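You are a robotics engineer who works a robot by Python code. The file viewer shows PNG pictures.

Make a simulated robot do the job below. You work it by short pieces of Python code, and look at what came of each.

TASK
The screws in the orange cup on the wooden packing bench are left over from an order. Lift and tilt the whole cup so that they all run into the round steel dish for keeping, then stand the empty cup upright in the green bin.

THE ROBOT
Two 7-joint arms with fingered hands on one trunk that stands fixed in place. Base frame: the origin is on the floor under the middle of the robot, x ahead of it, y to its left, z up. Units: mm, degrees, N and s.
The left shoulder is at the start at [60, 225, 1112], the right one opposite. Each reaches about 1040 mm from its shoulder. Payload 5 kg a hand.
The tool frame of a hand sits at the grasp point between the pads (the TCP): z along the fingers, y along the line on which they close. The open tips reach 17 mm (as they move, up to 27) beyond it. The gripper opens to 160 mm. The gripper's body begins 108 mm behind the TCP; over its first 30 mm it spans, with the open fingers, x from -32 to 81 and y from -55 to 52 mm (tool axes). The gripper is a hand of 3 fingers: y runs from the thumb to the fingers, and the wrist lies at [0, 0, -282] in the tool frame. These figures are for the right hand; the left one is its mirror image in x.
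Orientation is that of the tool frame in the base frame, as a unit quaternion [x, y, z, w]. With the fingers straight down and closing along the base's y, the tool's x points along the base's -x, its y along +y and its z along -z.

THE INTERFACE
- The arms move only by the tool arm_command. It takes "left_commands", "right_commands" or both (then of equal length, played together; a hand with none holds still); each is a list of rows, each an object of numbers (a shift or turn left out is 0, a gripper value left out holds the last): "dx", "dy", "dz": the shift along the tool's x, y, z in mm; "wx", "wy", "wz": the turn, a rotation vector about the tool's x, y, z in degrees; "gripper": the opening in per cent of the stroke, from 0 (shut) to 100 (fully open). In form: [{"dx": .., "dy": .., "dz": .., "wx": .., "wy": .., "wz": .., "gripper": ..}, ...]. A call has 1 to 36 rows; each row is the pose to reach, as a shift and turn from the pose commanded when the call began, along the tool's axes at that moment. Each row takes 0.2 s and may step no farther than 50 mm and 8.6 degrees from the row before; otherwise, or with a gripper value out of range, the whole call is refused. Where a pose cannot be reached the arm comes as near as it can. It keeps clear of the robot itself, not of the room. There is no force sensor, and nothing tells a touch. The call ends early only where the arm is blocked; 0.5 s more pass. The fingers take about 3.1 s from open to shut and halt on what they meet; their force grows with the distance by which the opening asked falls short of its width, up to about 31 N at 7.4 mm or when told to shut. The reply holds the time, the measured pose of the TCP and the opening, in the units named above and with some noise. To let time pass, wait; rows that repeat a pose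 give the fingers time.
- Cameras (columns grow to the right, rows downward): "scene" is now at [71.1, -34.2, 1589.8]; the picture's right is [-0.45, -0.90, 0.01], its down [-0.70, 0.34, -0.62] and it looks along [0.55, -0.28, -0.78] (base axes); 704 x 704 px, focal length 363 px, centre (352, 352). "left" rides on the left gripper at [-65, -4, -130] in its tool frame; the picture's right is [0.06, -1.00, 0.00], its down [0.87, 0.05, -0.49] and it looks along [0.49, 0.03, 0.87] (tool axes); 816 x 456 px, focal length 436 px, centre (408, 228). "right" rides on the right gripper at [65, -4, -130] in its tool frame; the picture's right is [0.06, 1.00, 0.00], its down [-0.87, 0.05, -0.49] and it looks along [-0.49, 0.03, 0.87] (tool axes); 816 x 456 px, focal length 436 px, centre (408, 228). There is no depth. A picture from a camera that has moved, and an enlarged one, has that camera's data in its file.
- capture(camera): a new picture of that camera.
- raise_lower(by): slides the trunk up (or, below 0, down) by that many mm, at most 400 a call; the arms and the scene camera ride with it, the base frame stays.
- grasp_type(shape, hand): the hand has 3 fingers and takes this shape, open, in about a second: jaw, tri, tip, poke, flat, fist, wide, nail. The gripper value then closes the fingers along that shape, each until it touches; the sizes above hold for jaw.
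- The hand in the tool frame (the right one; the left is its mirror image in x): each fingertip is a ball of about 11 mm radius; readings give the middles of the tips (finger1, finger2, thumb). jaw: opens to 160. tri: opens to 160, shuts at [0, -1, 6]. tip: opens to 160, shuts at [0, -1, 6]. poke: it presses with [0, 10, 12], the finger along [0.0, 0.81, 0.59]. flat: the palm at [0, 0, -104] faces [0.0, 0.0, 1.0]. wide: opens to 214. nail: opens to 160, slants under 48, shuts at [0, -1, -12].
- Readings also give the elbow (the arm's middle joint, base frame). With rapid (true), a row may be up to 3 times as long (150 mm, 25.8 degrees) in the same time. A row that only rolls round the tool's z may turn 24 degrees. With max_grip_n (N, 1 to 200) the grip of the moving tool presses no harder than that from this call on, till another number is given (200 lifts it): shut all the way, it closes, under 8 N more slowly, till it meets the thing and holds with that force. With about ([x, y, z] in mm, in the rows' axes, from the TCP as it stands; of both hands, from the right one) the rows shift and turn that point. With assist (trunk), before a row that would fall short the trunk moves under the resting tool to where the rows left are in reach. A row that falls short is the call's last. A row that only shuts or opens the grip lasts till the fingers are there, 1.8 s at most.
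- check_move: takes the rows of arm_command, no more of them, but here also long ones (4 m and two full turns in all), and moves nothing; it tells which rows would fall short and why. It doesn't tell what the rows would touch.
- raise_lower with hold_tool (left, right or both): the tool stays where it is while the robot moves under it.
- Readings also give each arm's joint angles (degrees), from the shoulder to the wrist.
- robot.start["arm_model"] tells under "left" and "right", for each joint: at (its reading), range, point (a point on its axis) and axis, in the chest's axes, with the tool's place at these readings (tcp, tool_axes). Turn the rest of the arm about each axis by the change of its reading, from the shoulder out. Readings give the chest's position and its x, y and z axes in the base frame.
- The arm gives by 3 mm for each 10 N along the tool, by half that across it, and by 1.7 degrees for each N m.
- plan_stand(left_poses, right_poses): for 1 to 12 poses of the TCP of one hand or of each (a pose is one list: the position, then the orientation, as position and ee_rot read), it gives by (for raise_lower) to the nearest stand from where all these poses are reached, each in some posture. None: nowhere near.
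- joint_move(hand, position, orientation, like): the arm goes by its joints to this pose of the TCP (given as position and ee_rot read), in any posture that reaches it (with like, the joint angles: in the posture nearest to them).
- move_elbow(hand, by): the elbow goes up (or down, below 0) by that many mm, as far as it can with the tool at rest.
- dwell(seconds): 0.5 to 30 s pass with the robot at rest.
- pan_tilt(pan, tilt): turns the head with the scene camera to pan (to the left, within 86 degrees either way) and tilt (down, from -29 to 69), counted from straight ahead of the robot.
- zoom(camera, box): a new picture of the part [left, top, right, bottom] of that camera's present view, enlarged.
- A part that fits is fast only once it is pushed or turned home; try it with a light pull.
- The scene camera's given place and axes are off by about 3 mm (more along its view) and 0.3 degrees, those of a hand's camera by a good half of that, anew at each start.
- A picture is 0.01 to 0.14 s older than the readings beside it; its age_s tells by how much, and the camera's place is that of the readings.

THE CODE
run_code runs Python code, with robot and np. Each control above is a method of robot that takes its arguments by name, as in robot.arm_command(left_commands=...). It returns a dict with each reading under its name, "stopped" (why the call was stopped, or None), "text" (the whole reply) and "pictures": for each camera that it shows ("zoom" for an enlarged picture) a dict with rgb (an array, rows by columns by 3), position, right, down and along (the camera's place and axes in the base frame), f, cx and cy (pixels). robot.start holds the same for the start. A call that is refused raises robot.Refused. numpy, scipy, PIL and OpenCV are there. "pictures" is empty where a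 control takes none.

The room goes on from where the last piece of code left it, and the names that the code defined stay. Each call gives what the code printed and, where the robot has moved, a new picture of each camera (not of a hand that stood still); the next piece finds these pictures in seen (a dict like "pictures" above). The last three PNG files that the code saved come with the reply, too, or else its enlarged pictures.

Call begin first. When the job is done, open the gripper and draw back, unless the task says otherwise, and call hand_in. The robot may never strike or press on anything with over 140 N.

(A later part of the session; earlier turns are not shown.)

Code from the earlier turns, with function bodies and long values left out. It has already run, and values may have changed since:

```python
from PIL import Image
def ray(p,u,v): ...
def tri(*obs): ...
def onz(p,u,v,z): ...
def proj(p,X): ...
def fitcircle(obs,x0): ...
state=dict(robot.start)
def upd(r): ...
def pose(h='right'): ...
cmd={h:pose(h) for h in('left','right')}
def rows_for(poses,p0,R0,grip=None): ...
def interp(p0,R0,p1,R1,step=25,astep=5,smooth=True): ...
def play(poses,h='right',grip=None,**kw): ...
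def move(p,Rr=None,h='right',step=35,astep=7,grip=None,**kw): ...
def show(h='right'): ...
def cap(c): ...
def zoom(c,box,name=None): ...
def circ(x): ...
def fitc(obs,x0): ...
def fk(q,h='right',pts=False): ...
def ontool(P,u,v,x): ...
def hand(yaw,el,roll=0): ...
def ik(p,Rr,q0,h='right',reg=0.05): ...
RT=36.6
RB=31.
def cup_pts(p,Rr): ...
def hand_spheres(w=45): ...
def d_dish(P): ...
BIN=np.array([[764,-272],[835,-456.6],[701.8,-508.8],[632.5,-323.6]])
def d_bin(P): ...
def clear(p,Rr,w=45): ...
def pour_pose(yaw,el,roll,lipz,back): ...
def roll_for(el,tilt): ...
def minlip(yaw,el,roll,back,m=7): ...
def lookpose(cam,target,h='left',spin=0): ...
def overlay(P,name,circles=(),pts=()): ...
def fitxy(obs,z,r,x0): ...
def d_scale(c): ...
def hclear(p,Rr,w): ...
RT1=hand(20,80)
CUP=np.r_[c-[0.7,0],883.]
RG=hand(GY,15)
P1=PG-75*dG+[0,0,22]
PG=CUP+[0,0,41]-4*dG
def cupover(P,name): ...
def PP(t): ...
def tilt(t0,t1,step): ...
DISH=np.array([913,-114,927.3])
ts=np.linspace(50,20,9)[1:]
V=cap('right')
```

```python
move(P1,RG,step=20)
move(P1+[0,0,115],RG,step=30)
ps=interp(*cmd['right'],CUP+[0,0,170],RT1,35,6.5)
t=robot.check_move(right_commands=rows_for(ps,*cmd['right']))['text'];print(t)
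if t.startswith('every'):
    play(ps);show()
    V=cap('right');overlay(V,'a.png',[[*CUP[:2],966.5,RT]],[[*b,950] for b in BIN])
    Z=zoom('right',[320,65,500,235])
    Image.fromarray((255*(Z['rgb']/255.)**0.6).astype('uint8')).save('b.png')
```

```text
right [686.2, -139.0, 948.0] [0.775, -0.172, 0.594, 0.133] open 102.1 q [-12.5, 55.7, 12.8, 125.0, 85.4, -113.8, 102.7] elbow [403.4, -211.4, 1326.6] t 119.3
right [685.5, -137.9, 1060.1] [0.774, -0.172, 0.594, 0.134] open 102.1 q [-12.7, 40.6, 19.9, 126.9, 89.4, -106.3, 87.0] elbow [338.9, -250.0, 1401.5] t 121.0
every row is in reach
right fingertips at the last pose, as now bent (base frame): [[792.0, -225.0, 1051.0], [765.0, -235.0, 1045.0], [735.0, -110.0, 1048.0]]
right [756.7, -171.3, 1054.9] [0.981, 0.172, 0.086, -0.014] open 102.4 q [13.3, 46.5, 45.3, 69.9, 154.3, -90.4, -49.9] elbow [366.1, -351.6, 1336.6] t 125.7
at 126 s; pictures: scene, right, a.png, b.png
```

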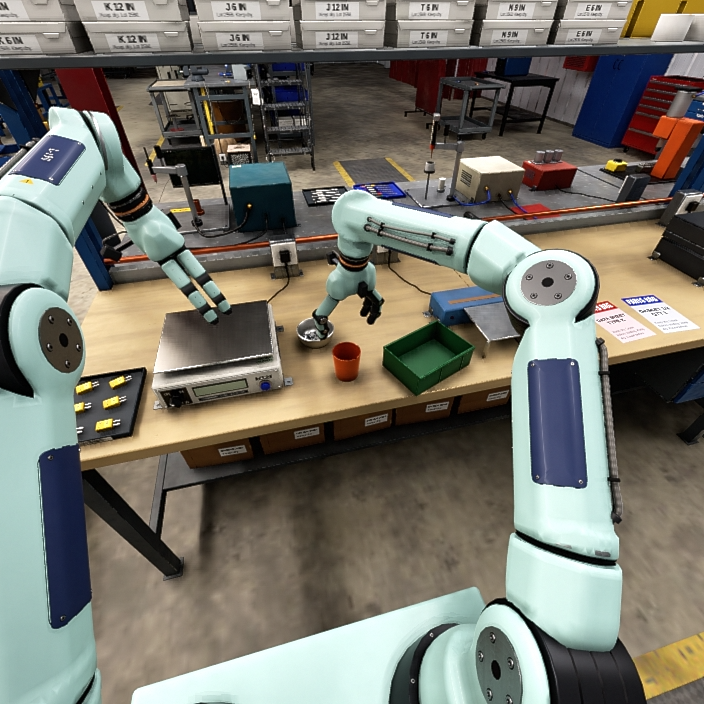

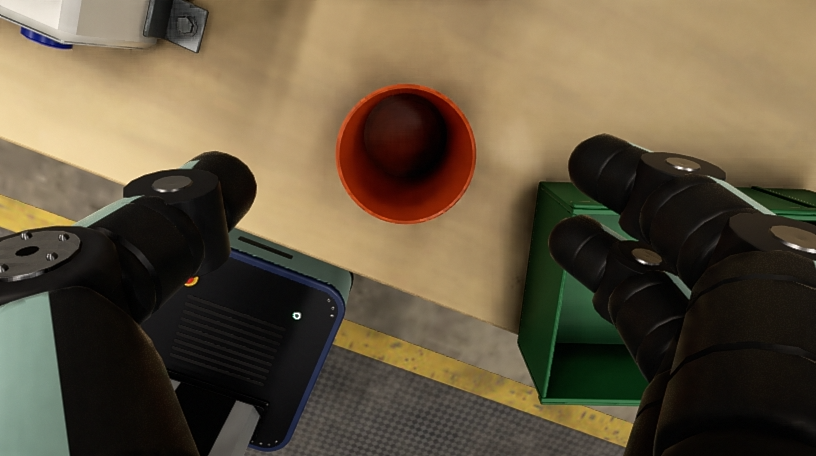

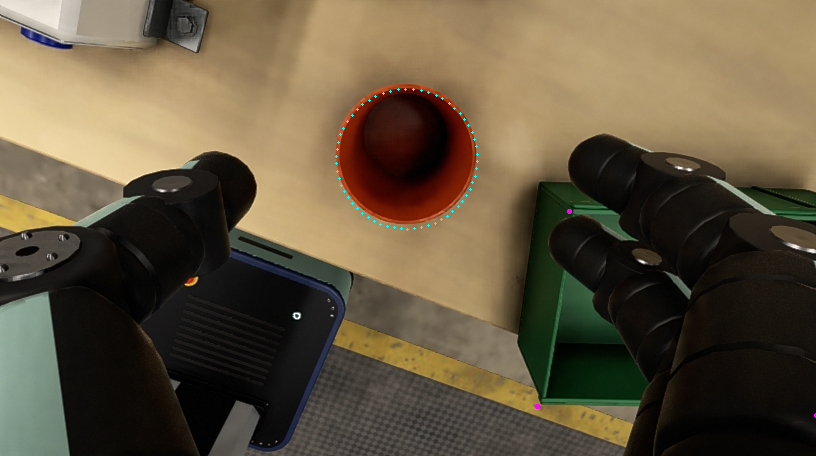

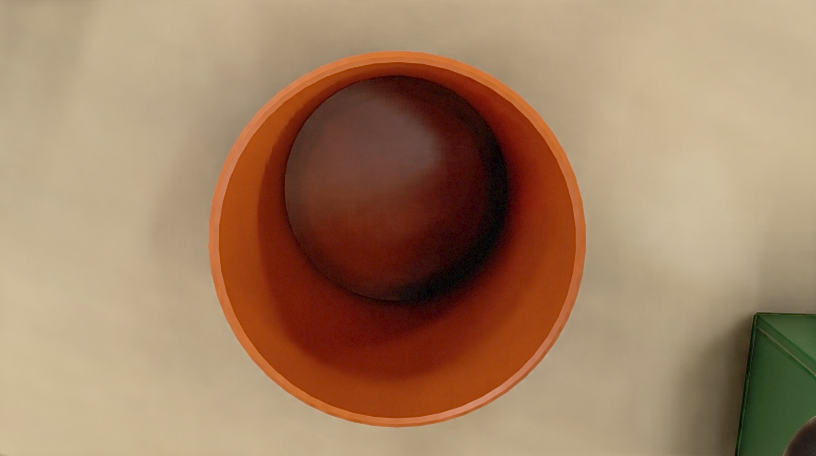

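```python
c,_=fitxy([(Z,[(209,240),(586,240),(398,51),(398,427)])],966.5,36.6,[755,-172]);print(c)
CUP4=np.r_[c-[1,0.3],883.]
PT=CUP4+[-1,0,64]
move(PT,RT1,step=20)
V=cap('right');overlay(V,'a.png',[[*CUP4[:2],966.5,RT]])
cc,_=None,None
rgb=V['rgb'].astype(int);m=(rgb[...,0]>rgb[...,1]*1.8)&(rgb[...,0]>70)
import cv2
n,lab,st,cen=cv2.connectedComponentsWithStats(m.astype('uint8'));k=1+np.argmax(st[1:,4]);x,y,w,h,_=st[k];print(x,y,w,h)
assert abs(x+w/2-413)<20 and abs(y+h/2-211)<20
play([cmd['right']]*2,grip=50)
play([cmd['right']]*6,grip=0,max_grip_n=12);show()
zg=state['right_position'][2]
move(PT+[0,0,100],RT1,step=18)
BC=BIN.mean(0);print(BC)
PB=np.r_[BC+[0,0],PT[2]]
move(PB+[0,0,100],RT1,step=25)
V=cap('right');overlay(V,'b.png',[[*BC,886,RB]],[[*b,950] for b in BIN])
zoom('scene',[360,270,500,410],'c.png')
```

```text
[ 757.9 -171. ]
right [756.8, -169.9, 948.0] [0.981, 0.172, 0.085, -0.014] open 102.4 q [16.8, 51.9, 42.9, 77.4, 143.8, -77.2, -50.2] elbow [385.2, -366.4, 1300.1] t 127.7
287 100 248 236
right [756.8, -169.7, 948.0] [0.981, 0.172, 0.085, -0.014] open 62.1 q [16.8, 51.8, 42.9, 77.5, 143.8, -77.2, -50.2] elbow [385.2, -366.4, 1300.1] t 131.3
right [757.3, -171.0, 1047.0] [0.981, 0.171, 0.086, -0.015] open 62.1 q [13.2, 46.7, 44.7, 70.3, 154.0, -89.4, -50.2] elbow [367.9, -356.1, 1337.8] t 133.4
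[ 733.3 -390.2]
right [732.8, -388.7, 1048.7] [0.981, 0.172, 0.085, -0.014] open 62.1 q [37.4, 42.7, 54.5, 69.7, 154.8, -92.1, -68.3] elbow [309.3, -462.2, 1323.4] t 136.6
at 137 s; pictures: scene, right, a.png, b.png, c.png
```

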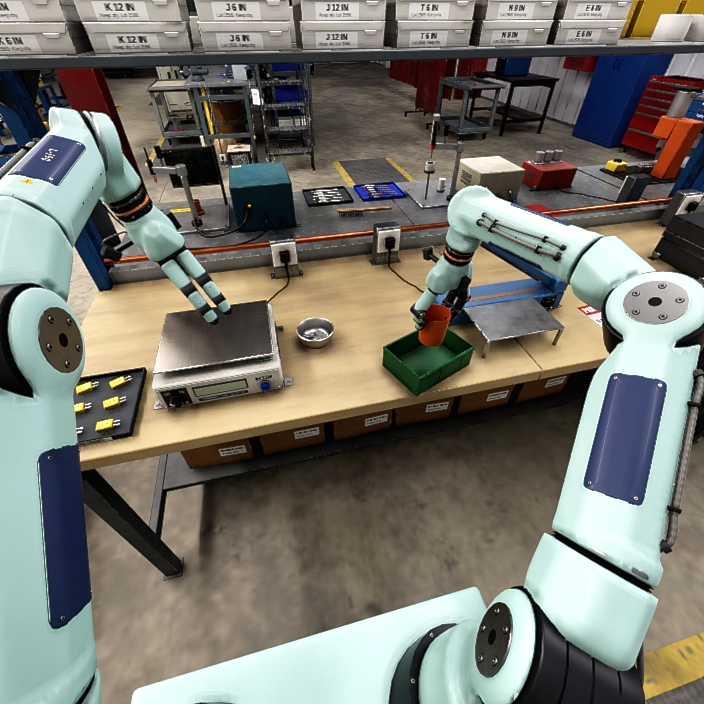

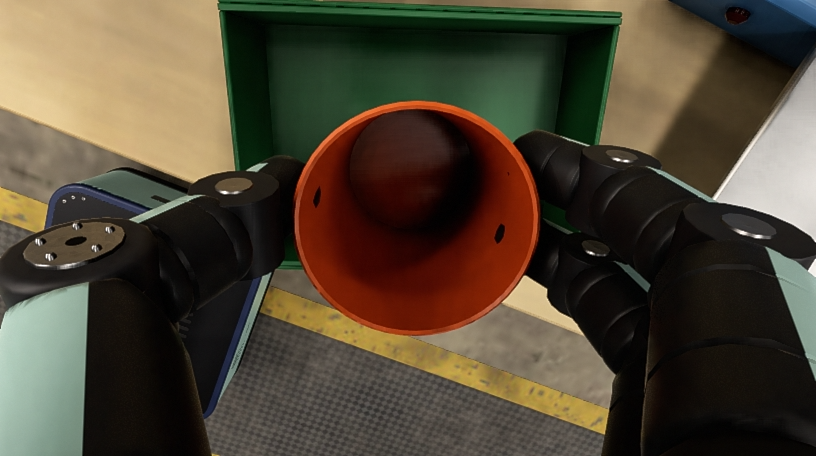

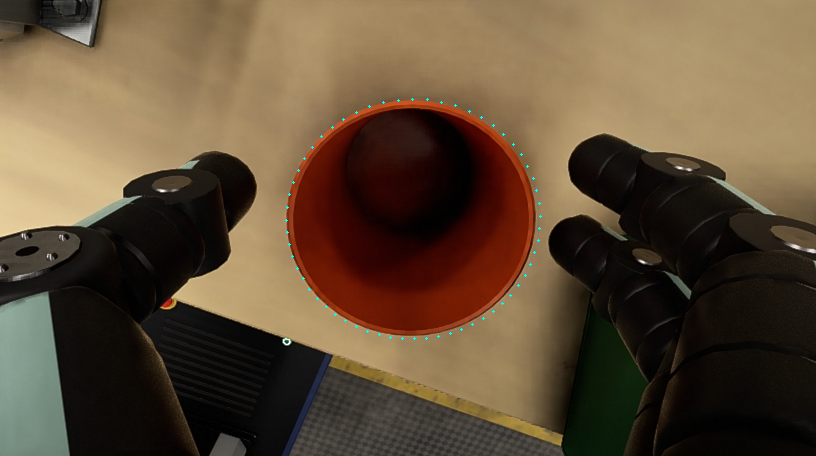

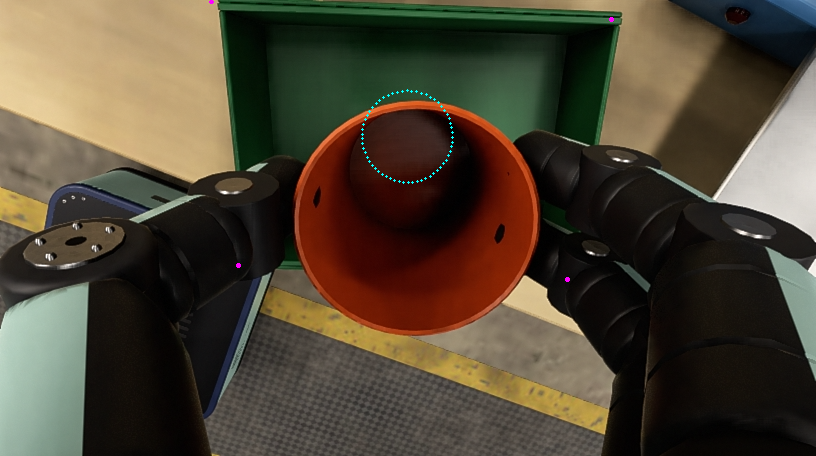

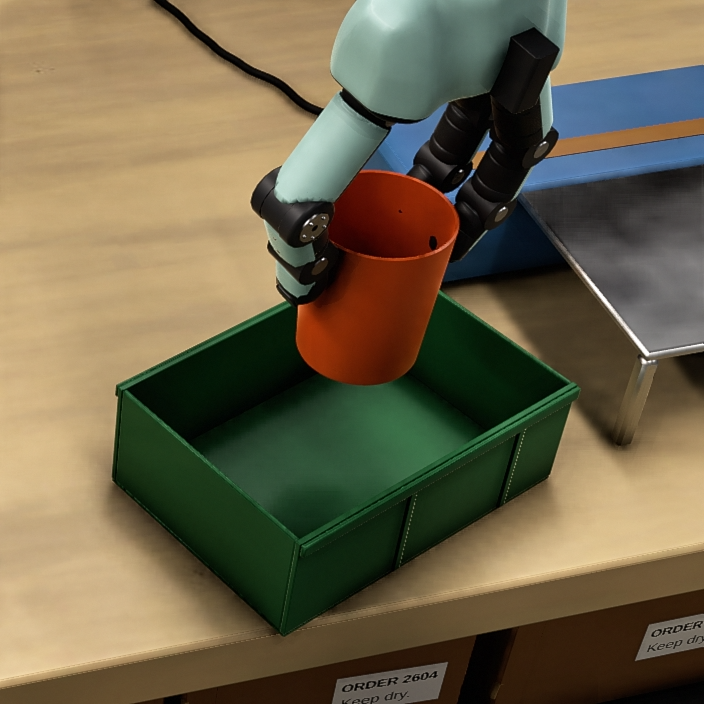

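```python
a,b=onz(V,226,12,950),onz(V,614,24,950);Lr=np.linalg.norm(a-b);print(a,b,Lr)
for zz in(883,886,890,894): print(zz,onz(V,267,26,zz),onz(V,567,35,zz),np.linalg.norm(onz(V,267,26,zz)-onz(V,567,35,zz)))
PB=np.r_[BC+[1,-3],PT[2]]
move(PB+[0,0,9],RT1,step=15)
V15=cap('right')
zoom('scene',[375,300,485,410],'a.png')
```

```text
[ 762.3 -279.9  950. ] [ 833.8 -458.5  950. ] 192.40719719036113
883 [ 762.4 -280.4  883. ] [ 833.9 -458.8  883. ] 192.20337857583436
886 [ 762.5 -281.2  886. ] [ 833.3 -457.9  886. ] 190.31532967037427
890 [ 762.6 -282.4  890. ] [ 832.5 -456.7  890. ] 187.79793112976088
894 [ 762.7 -283.6  894. ] [ 831.7 -455.6  894. ] 185.28053258914744
right [734.4, -390.7, 956.1] [0.981, 0.172, 0.085, -0.014] open 62.0 q [40.6, 47.7, 52.5, 76.0, 145.6, -80.8, -69.6] elbow [317.8, -481.0, 1287.7] t 138.9
at 139 s; pictures: scene, right, a.png
```

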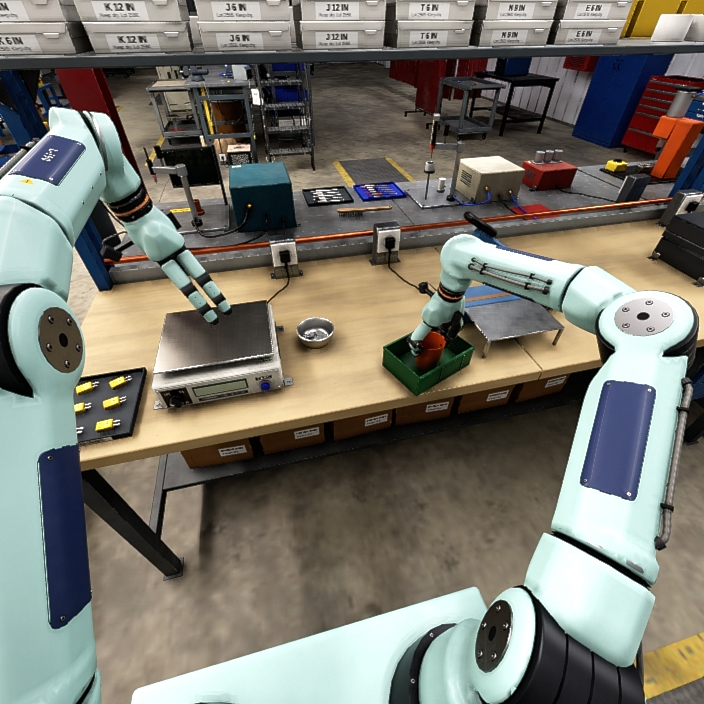

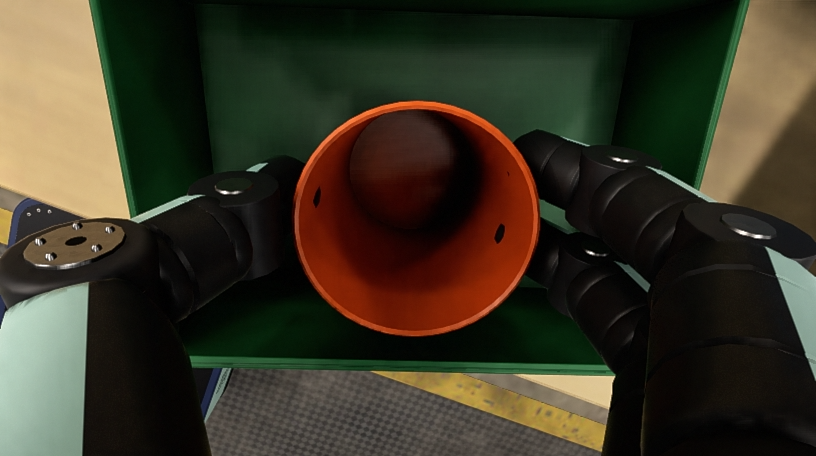

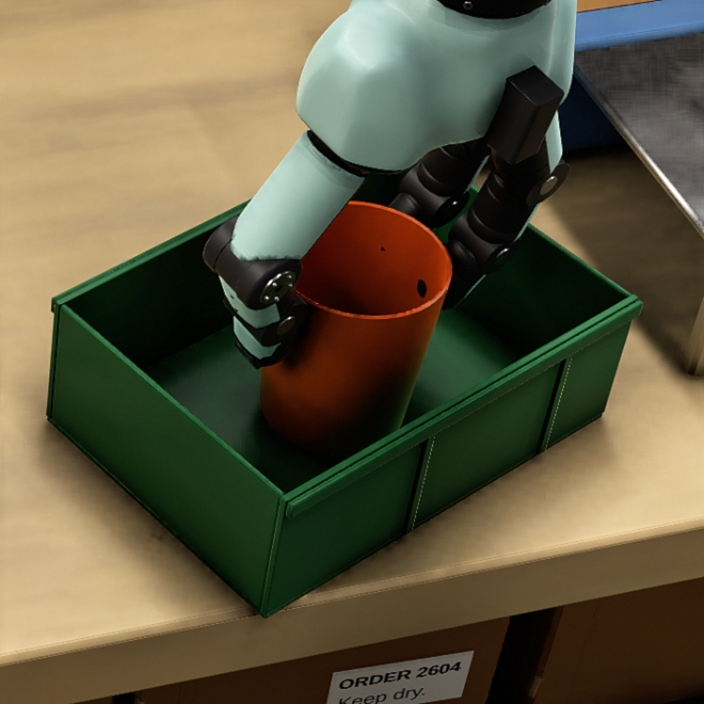

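```python
move(PB+[0,0,2.3],RT1,step=2)
play([cmd['right']]*2,grip=47)
play([cmd['right']]*2,grip=58);show()
V=cap('right');Image.fromarray(V['rgb']).save('a.png')
move(PB+[0,0,130],RT1,step=18)
zoom('scene',[360,280,500,420],'b.png')
```

```text
right [733.7, -391.5, 951.0] [0.981, 0.172, 0.085, -0.014] open 62.0 q [40.7, 48.0, 52.4, 76.4, 145.0, -80.1, -69.7] elbow [316.7, -482.6, 1284.4] t 140.5
right [733.8, -391.7, 951.0] [0.981, 0.172, 0.085, -0.014] open 91.9 q [40.7, 48.0, 52.4, 76.3, 145.0, -80.2, -69.7] elbow [316.7, -482.6, 1284.4] t 142.9
right [732.8, -392.9, 1079.5] [0.981, 0.172, 0.085, -0.013] open 92.0 q [37.0, 43.0, 58.1, 65.8, 156.1, -98.7, -66.2] elbow [310.1, -458.2, 1325.4] t 145.5
at 146 s; pictures: scene, right, a.png, b.png
```

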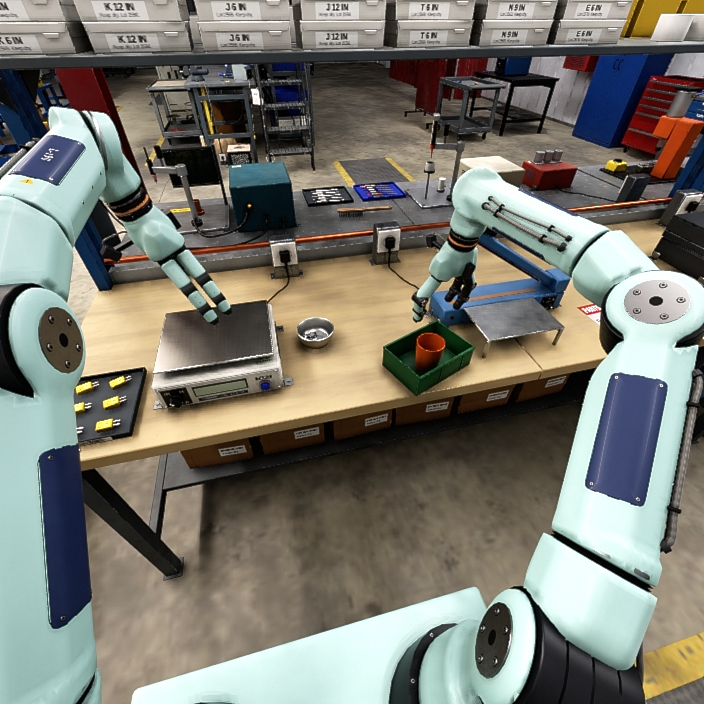

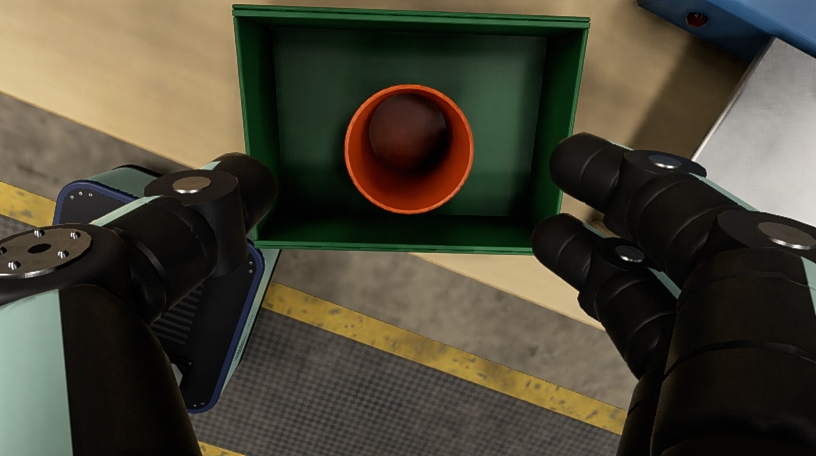

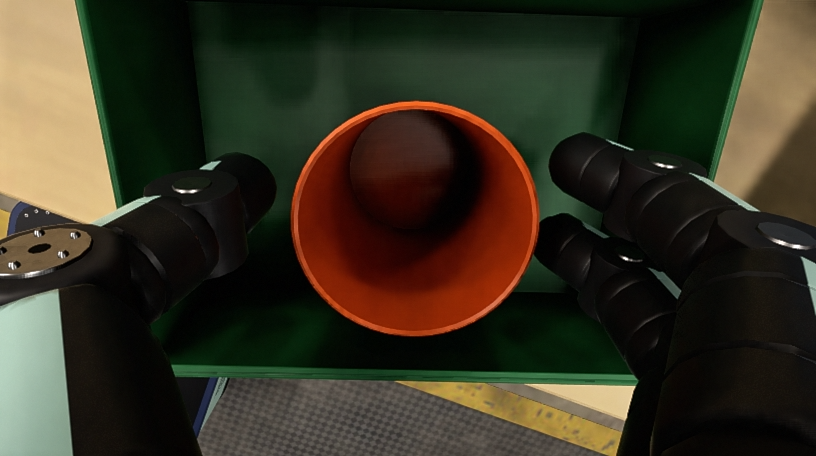

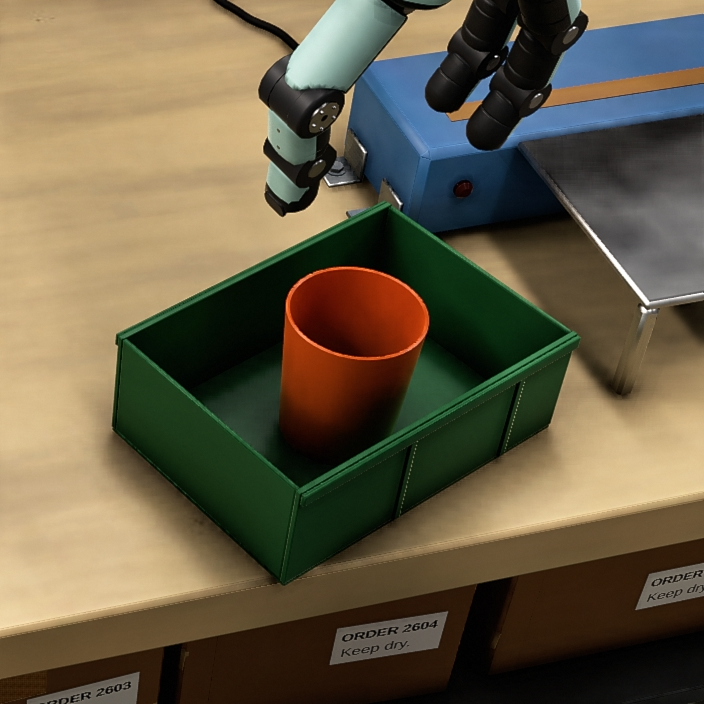

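```python
zoom('scene',[255,270,385,400],'a.png')
Rv=hand(0,62)
ps=interp(*cmd['right'],[905,-130,1070],Rv,35,6.5)
t=robot.check_move(right_commands=rows_for(ps,*cmd['right']))['text'];print(t)
if t.startswith('every'):
    play(ps,grip=100);show()
    V=cap('right');u,v=proj(V,DISH-[0,0,20]);print(u,v)
    zoom('right',[int(u-130),int(max(0,v-100)),int(u+130),int(max(0,v-100)+200)],'b.png')
```

```text
every row is in reach
right fingertips at the last pose, as now bent (base frame): [[922.0, -185.0, 1072.0], [895.0, -185.0, 1058.0], [908.0, -71.0, 1066.0]]
right [906.6, -128.7, 1071.1] [0.971, 0.001, 0.239, 0.002] open 160.0 q [1.1, 60.3, 43.9, 44.7, 134.4, -82.0, -36.4] elbow [424.3, -267.2, 1281.5] t 148.8
379.7280886621251 199.73180974838712
at 149 s; pictures: scene, right, a.png, b.png
```

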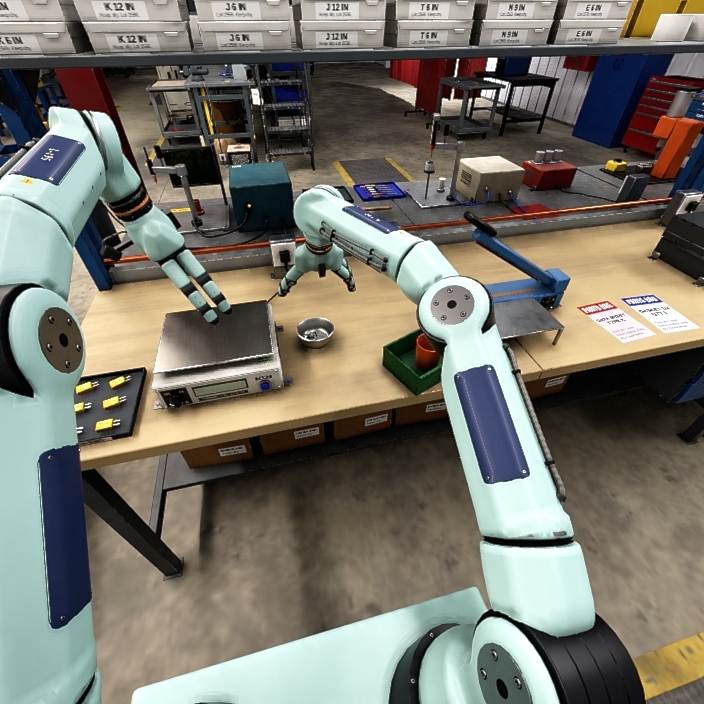

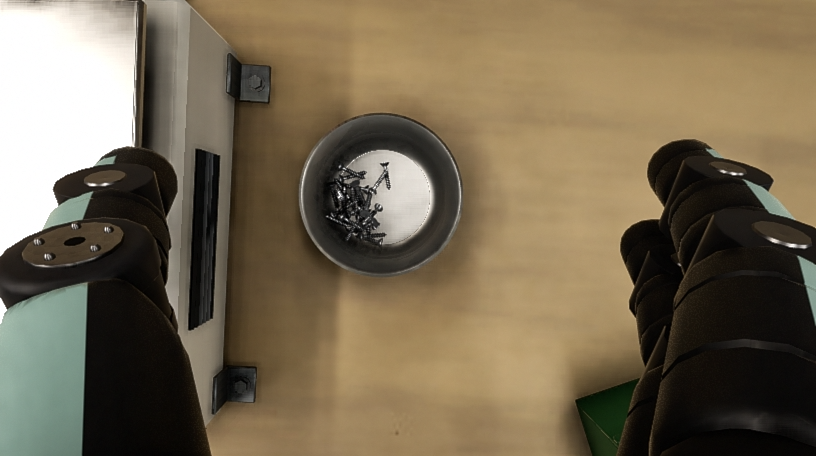

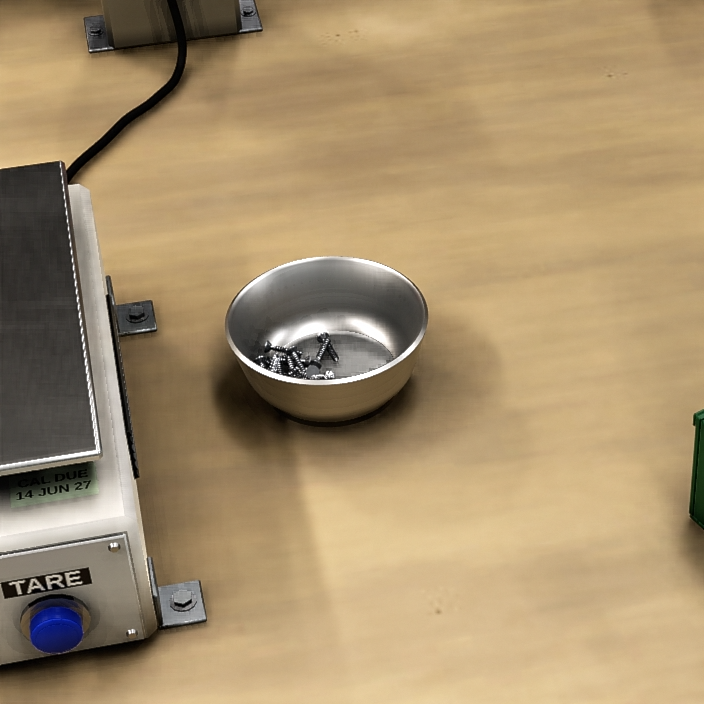

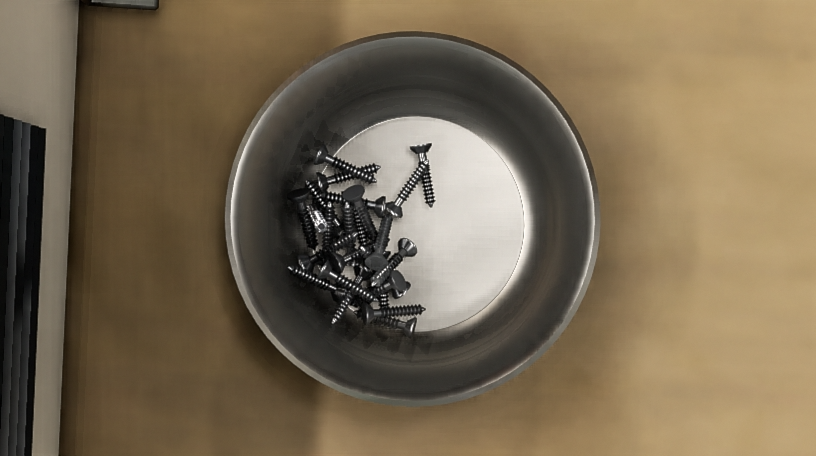

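```python
move([720,-230,1200],hand(0,62))
upd(robot.dwell(seconds=1))
L=zoom('left',[170,150,530,400],'a.png')
```

```text
right [720.4, -228.5, 1200.3] [0.97, 0.001, 0.243, 0.002] open 160.0 q [25.4, 25.0, 54.7, 86.3, 147.2, -77.5, -32.2] elbow [246.7, -396.8, 1425.9] t 151.5
at 153 s; pictures: scene, right, a.png
```

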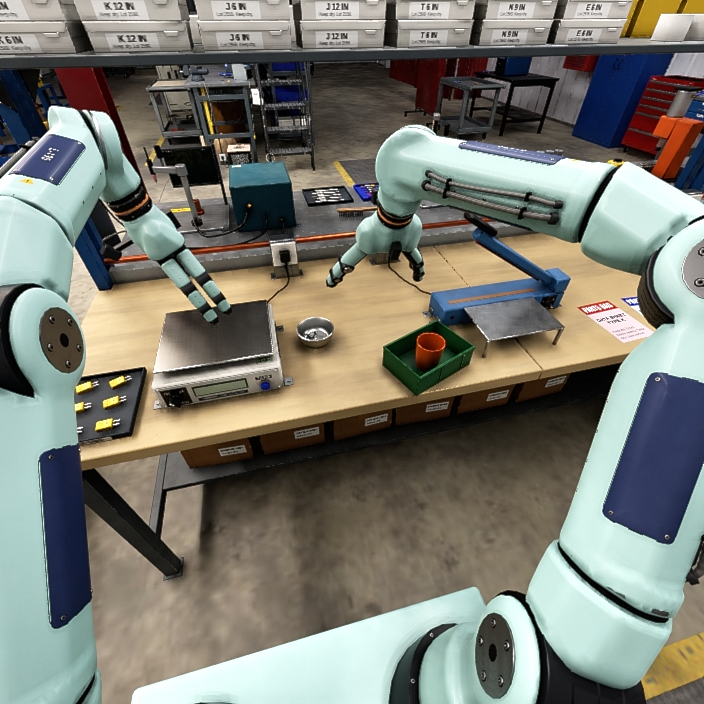

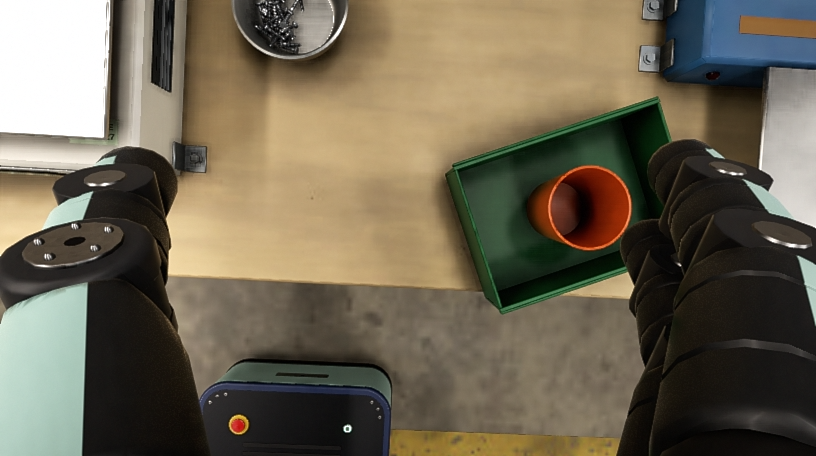

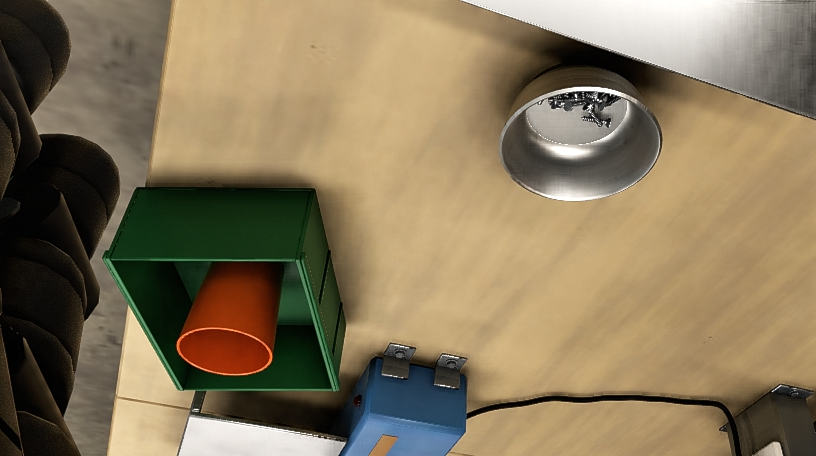

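Request:
hand_in()

```text
Handed in.
```

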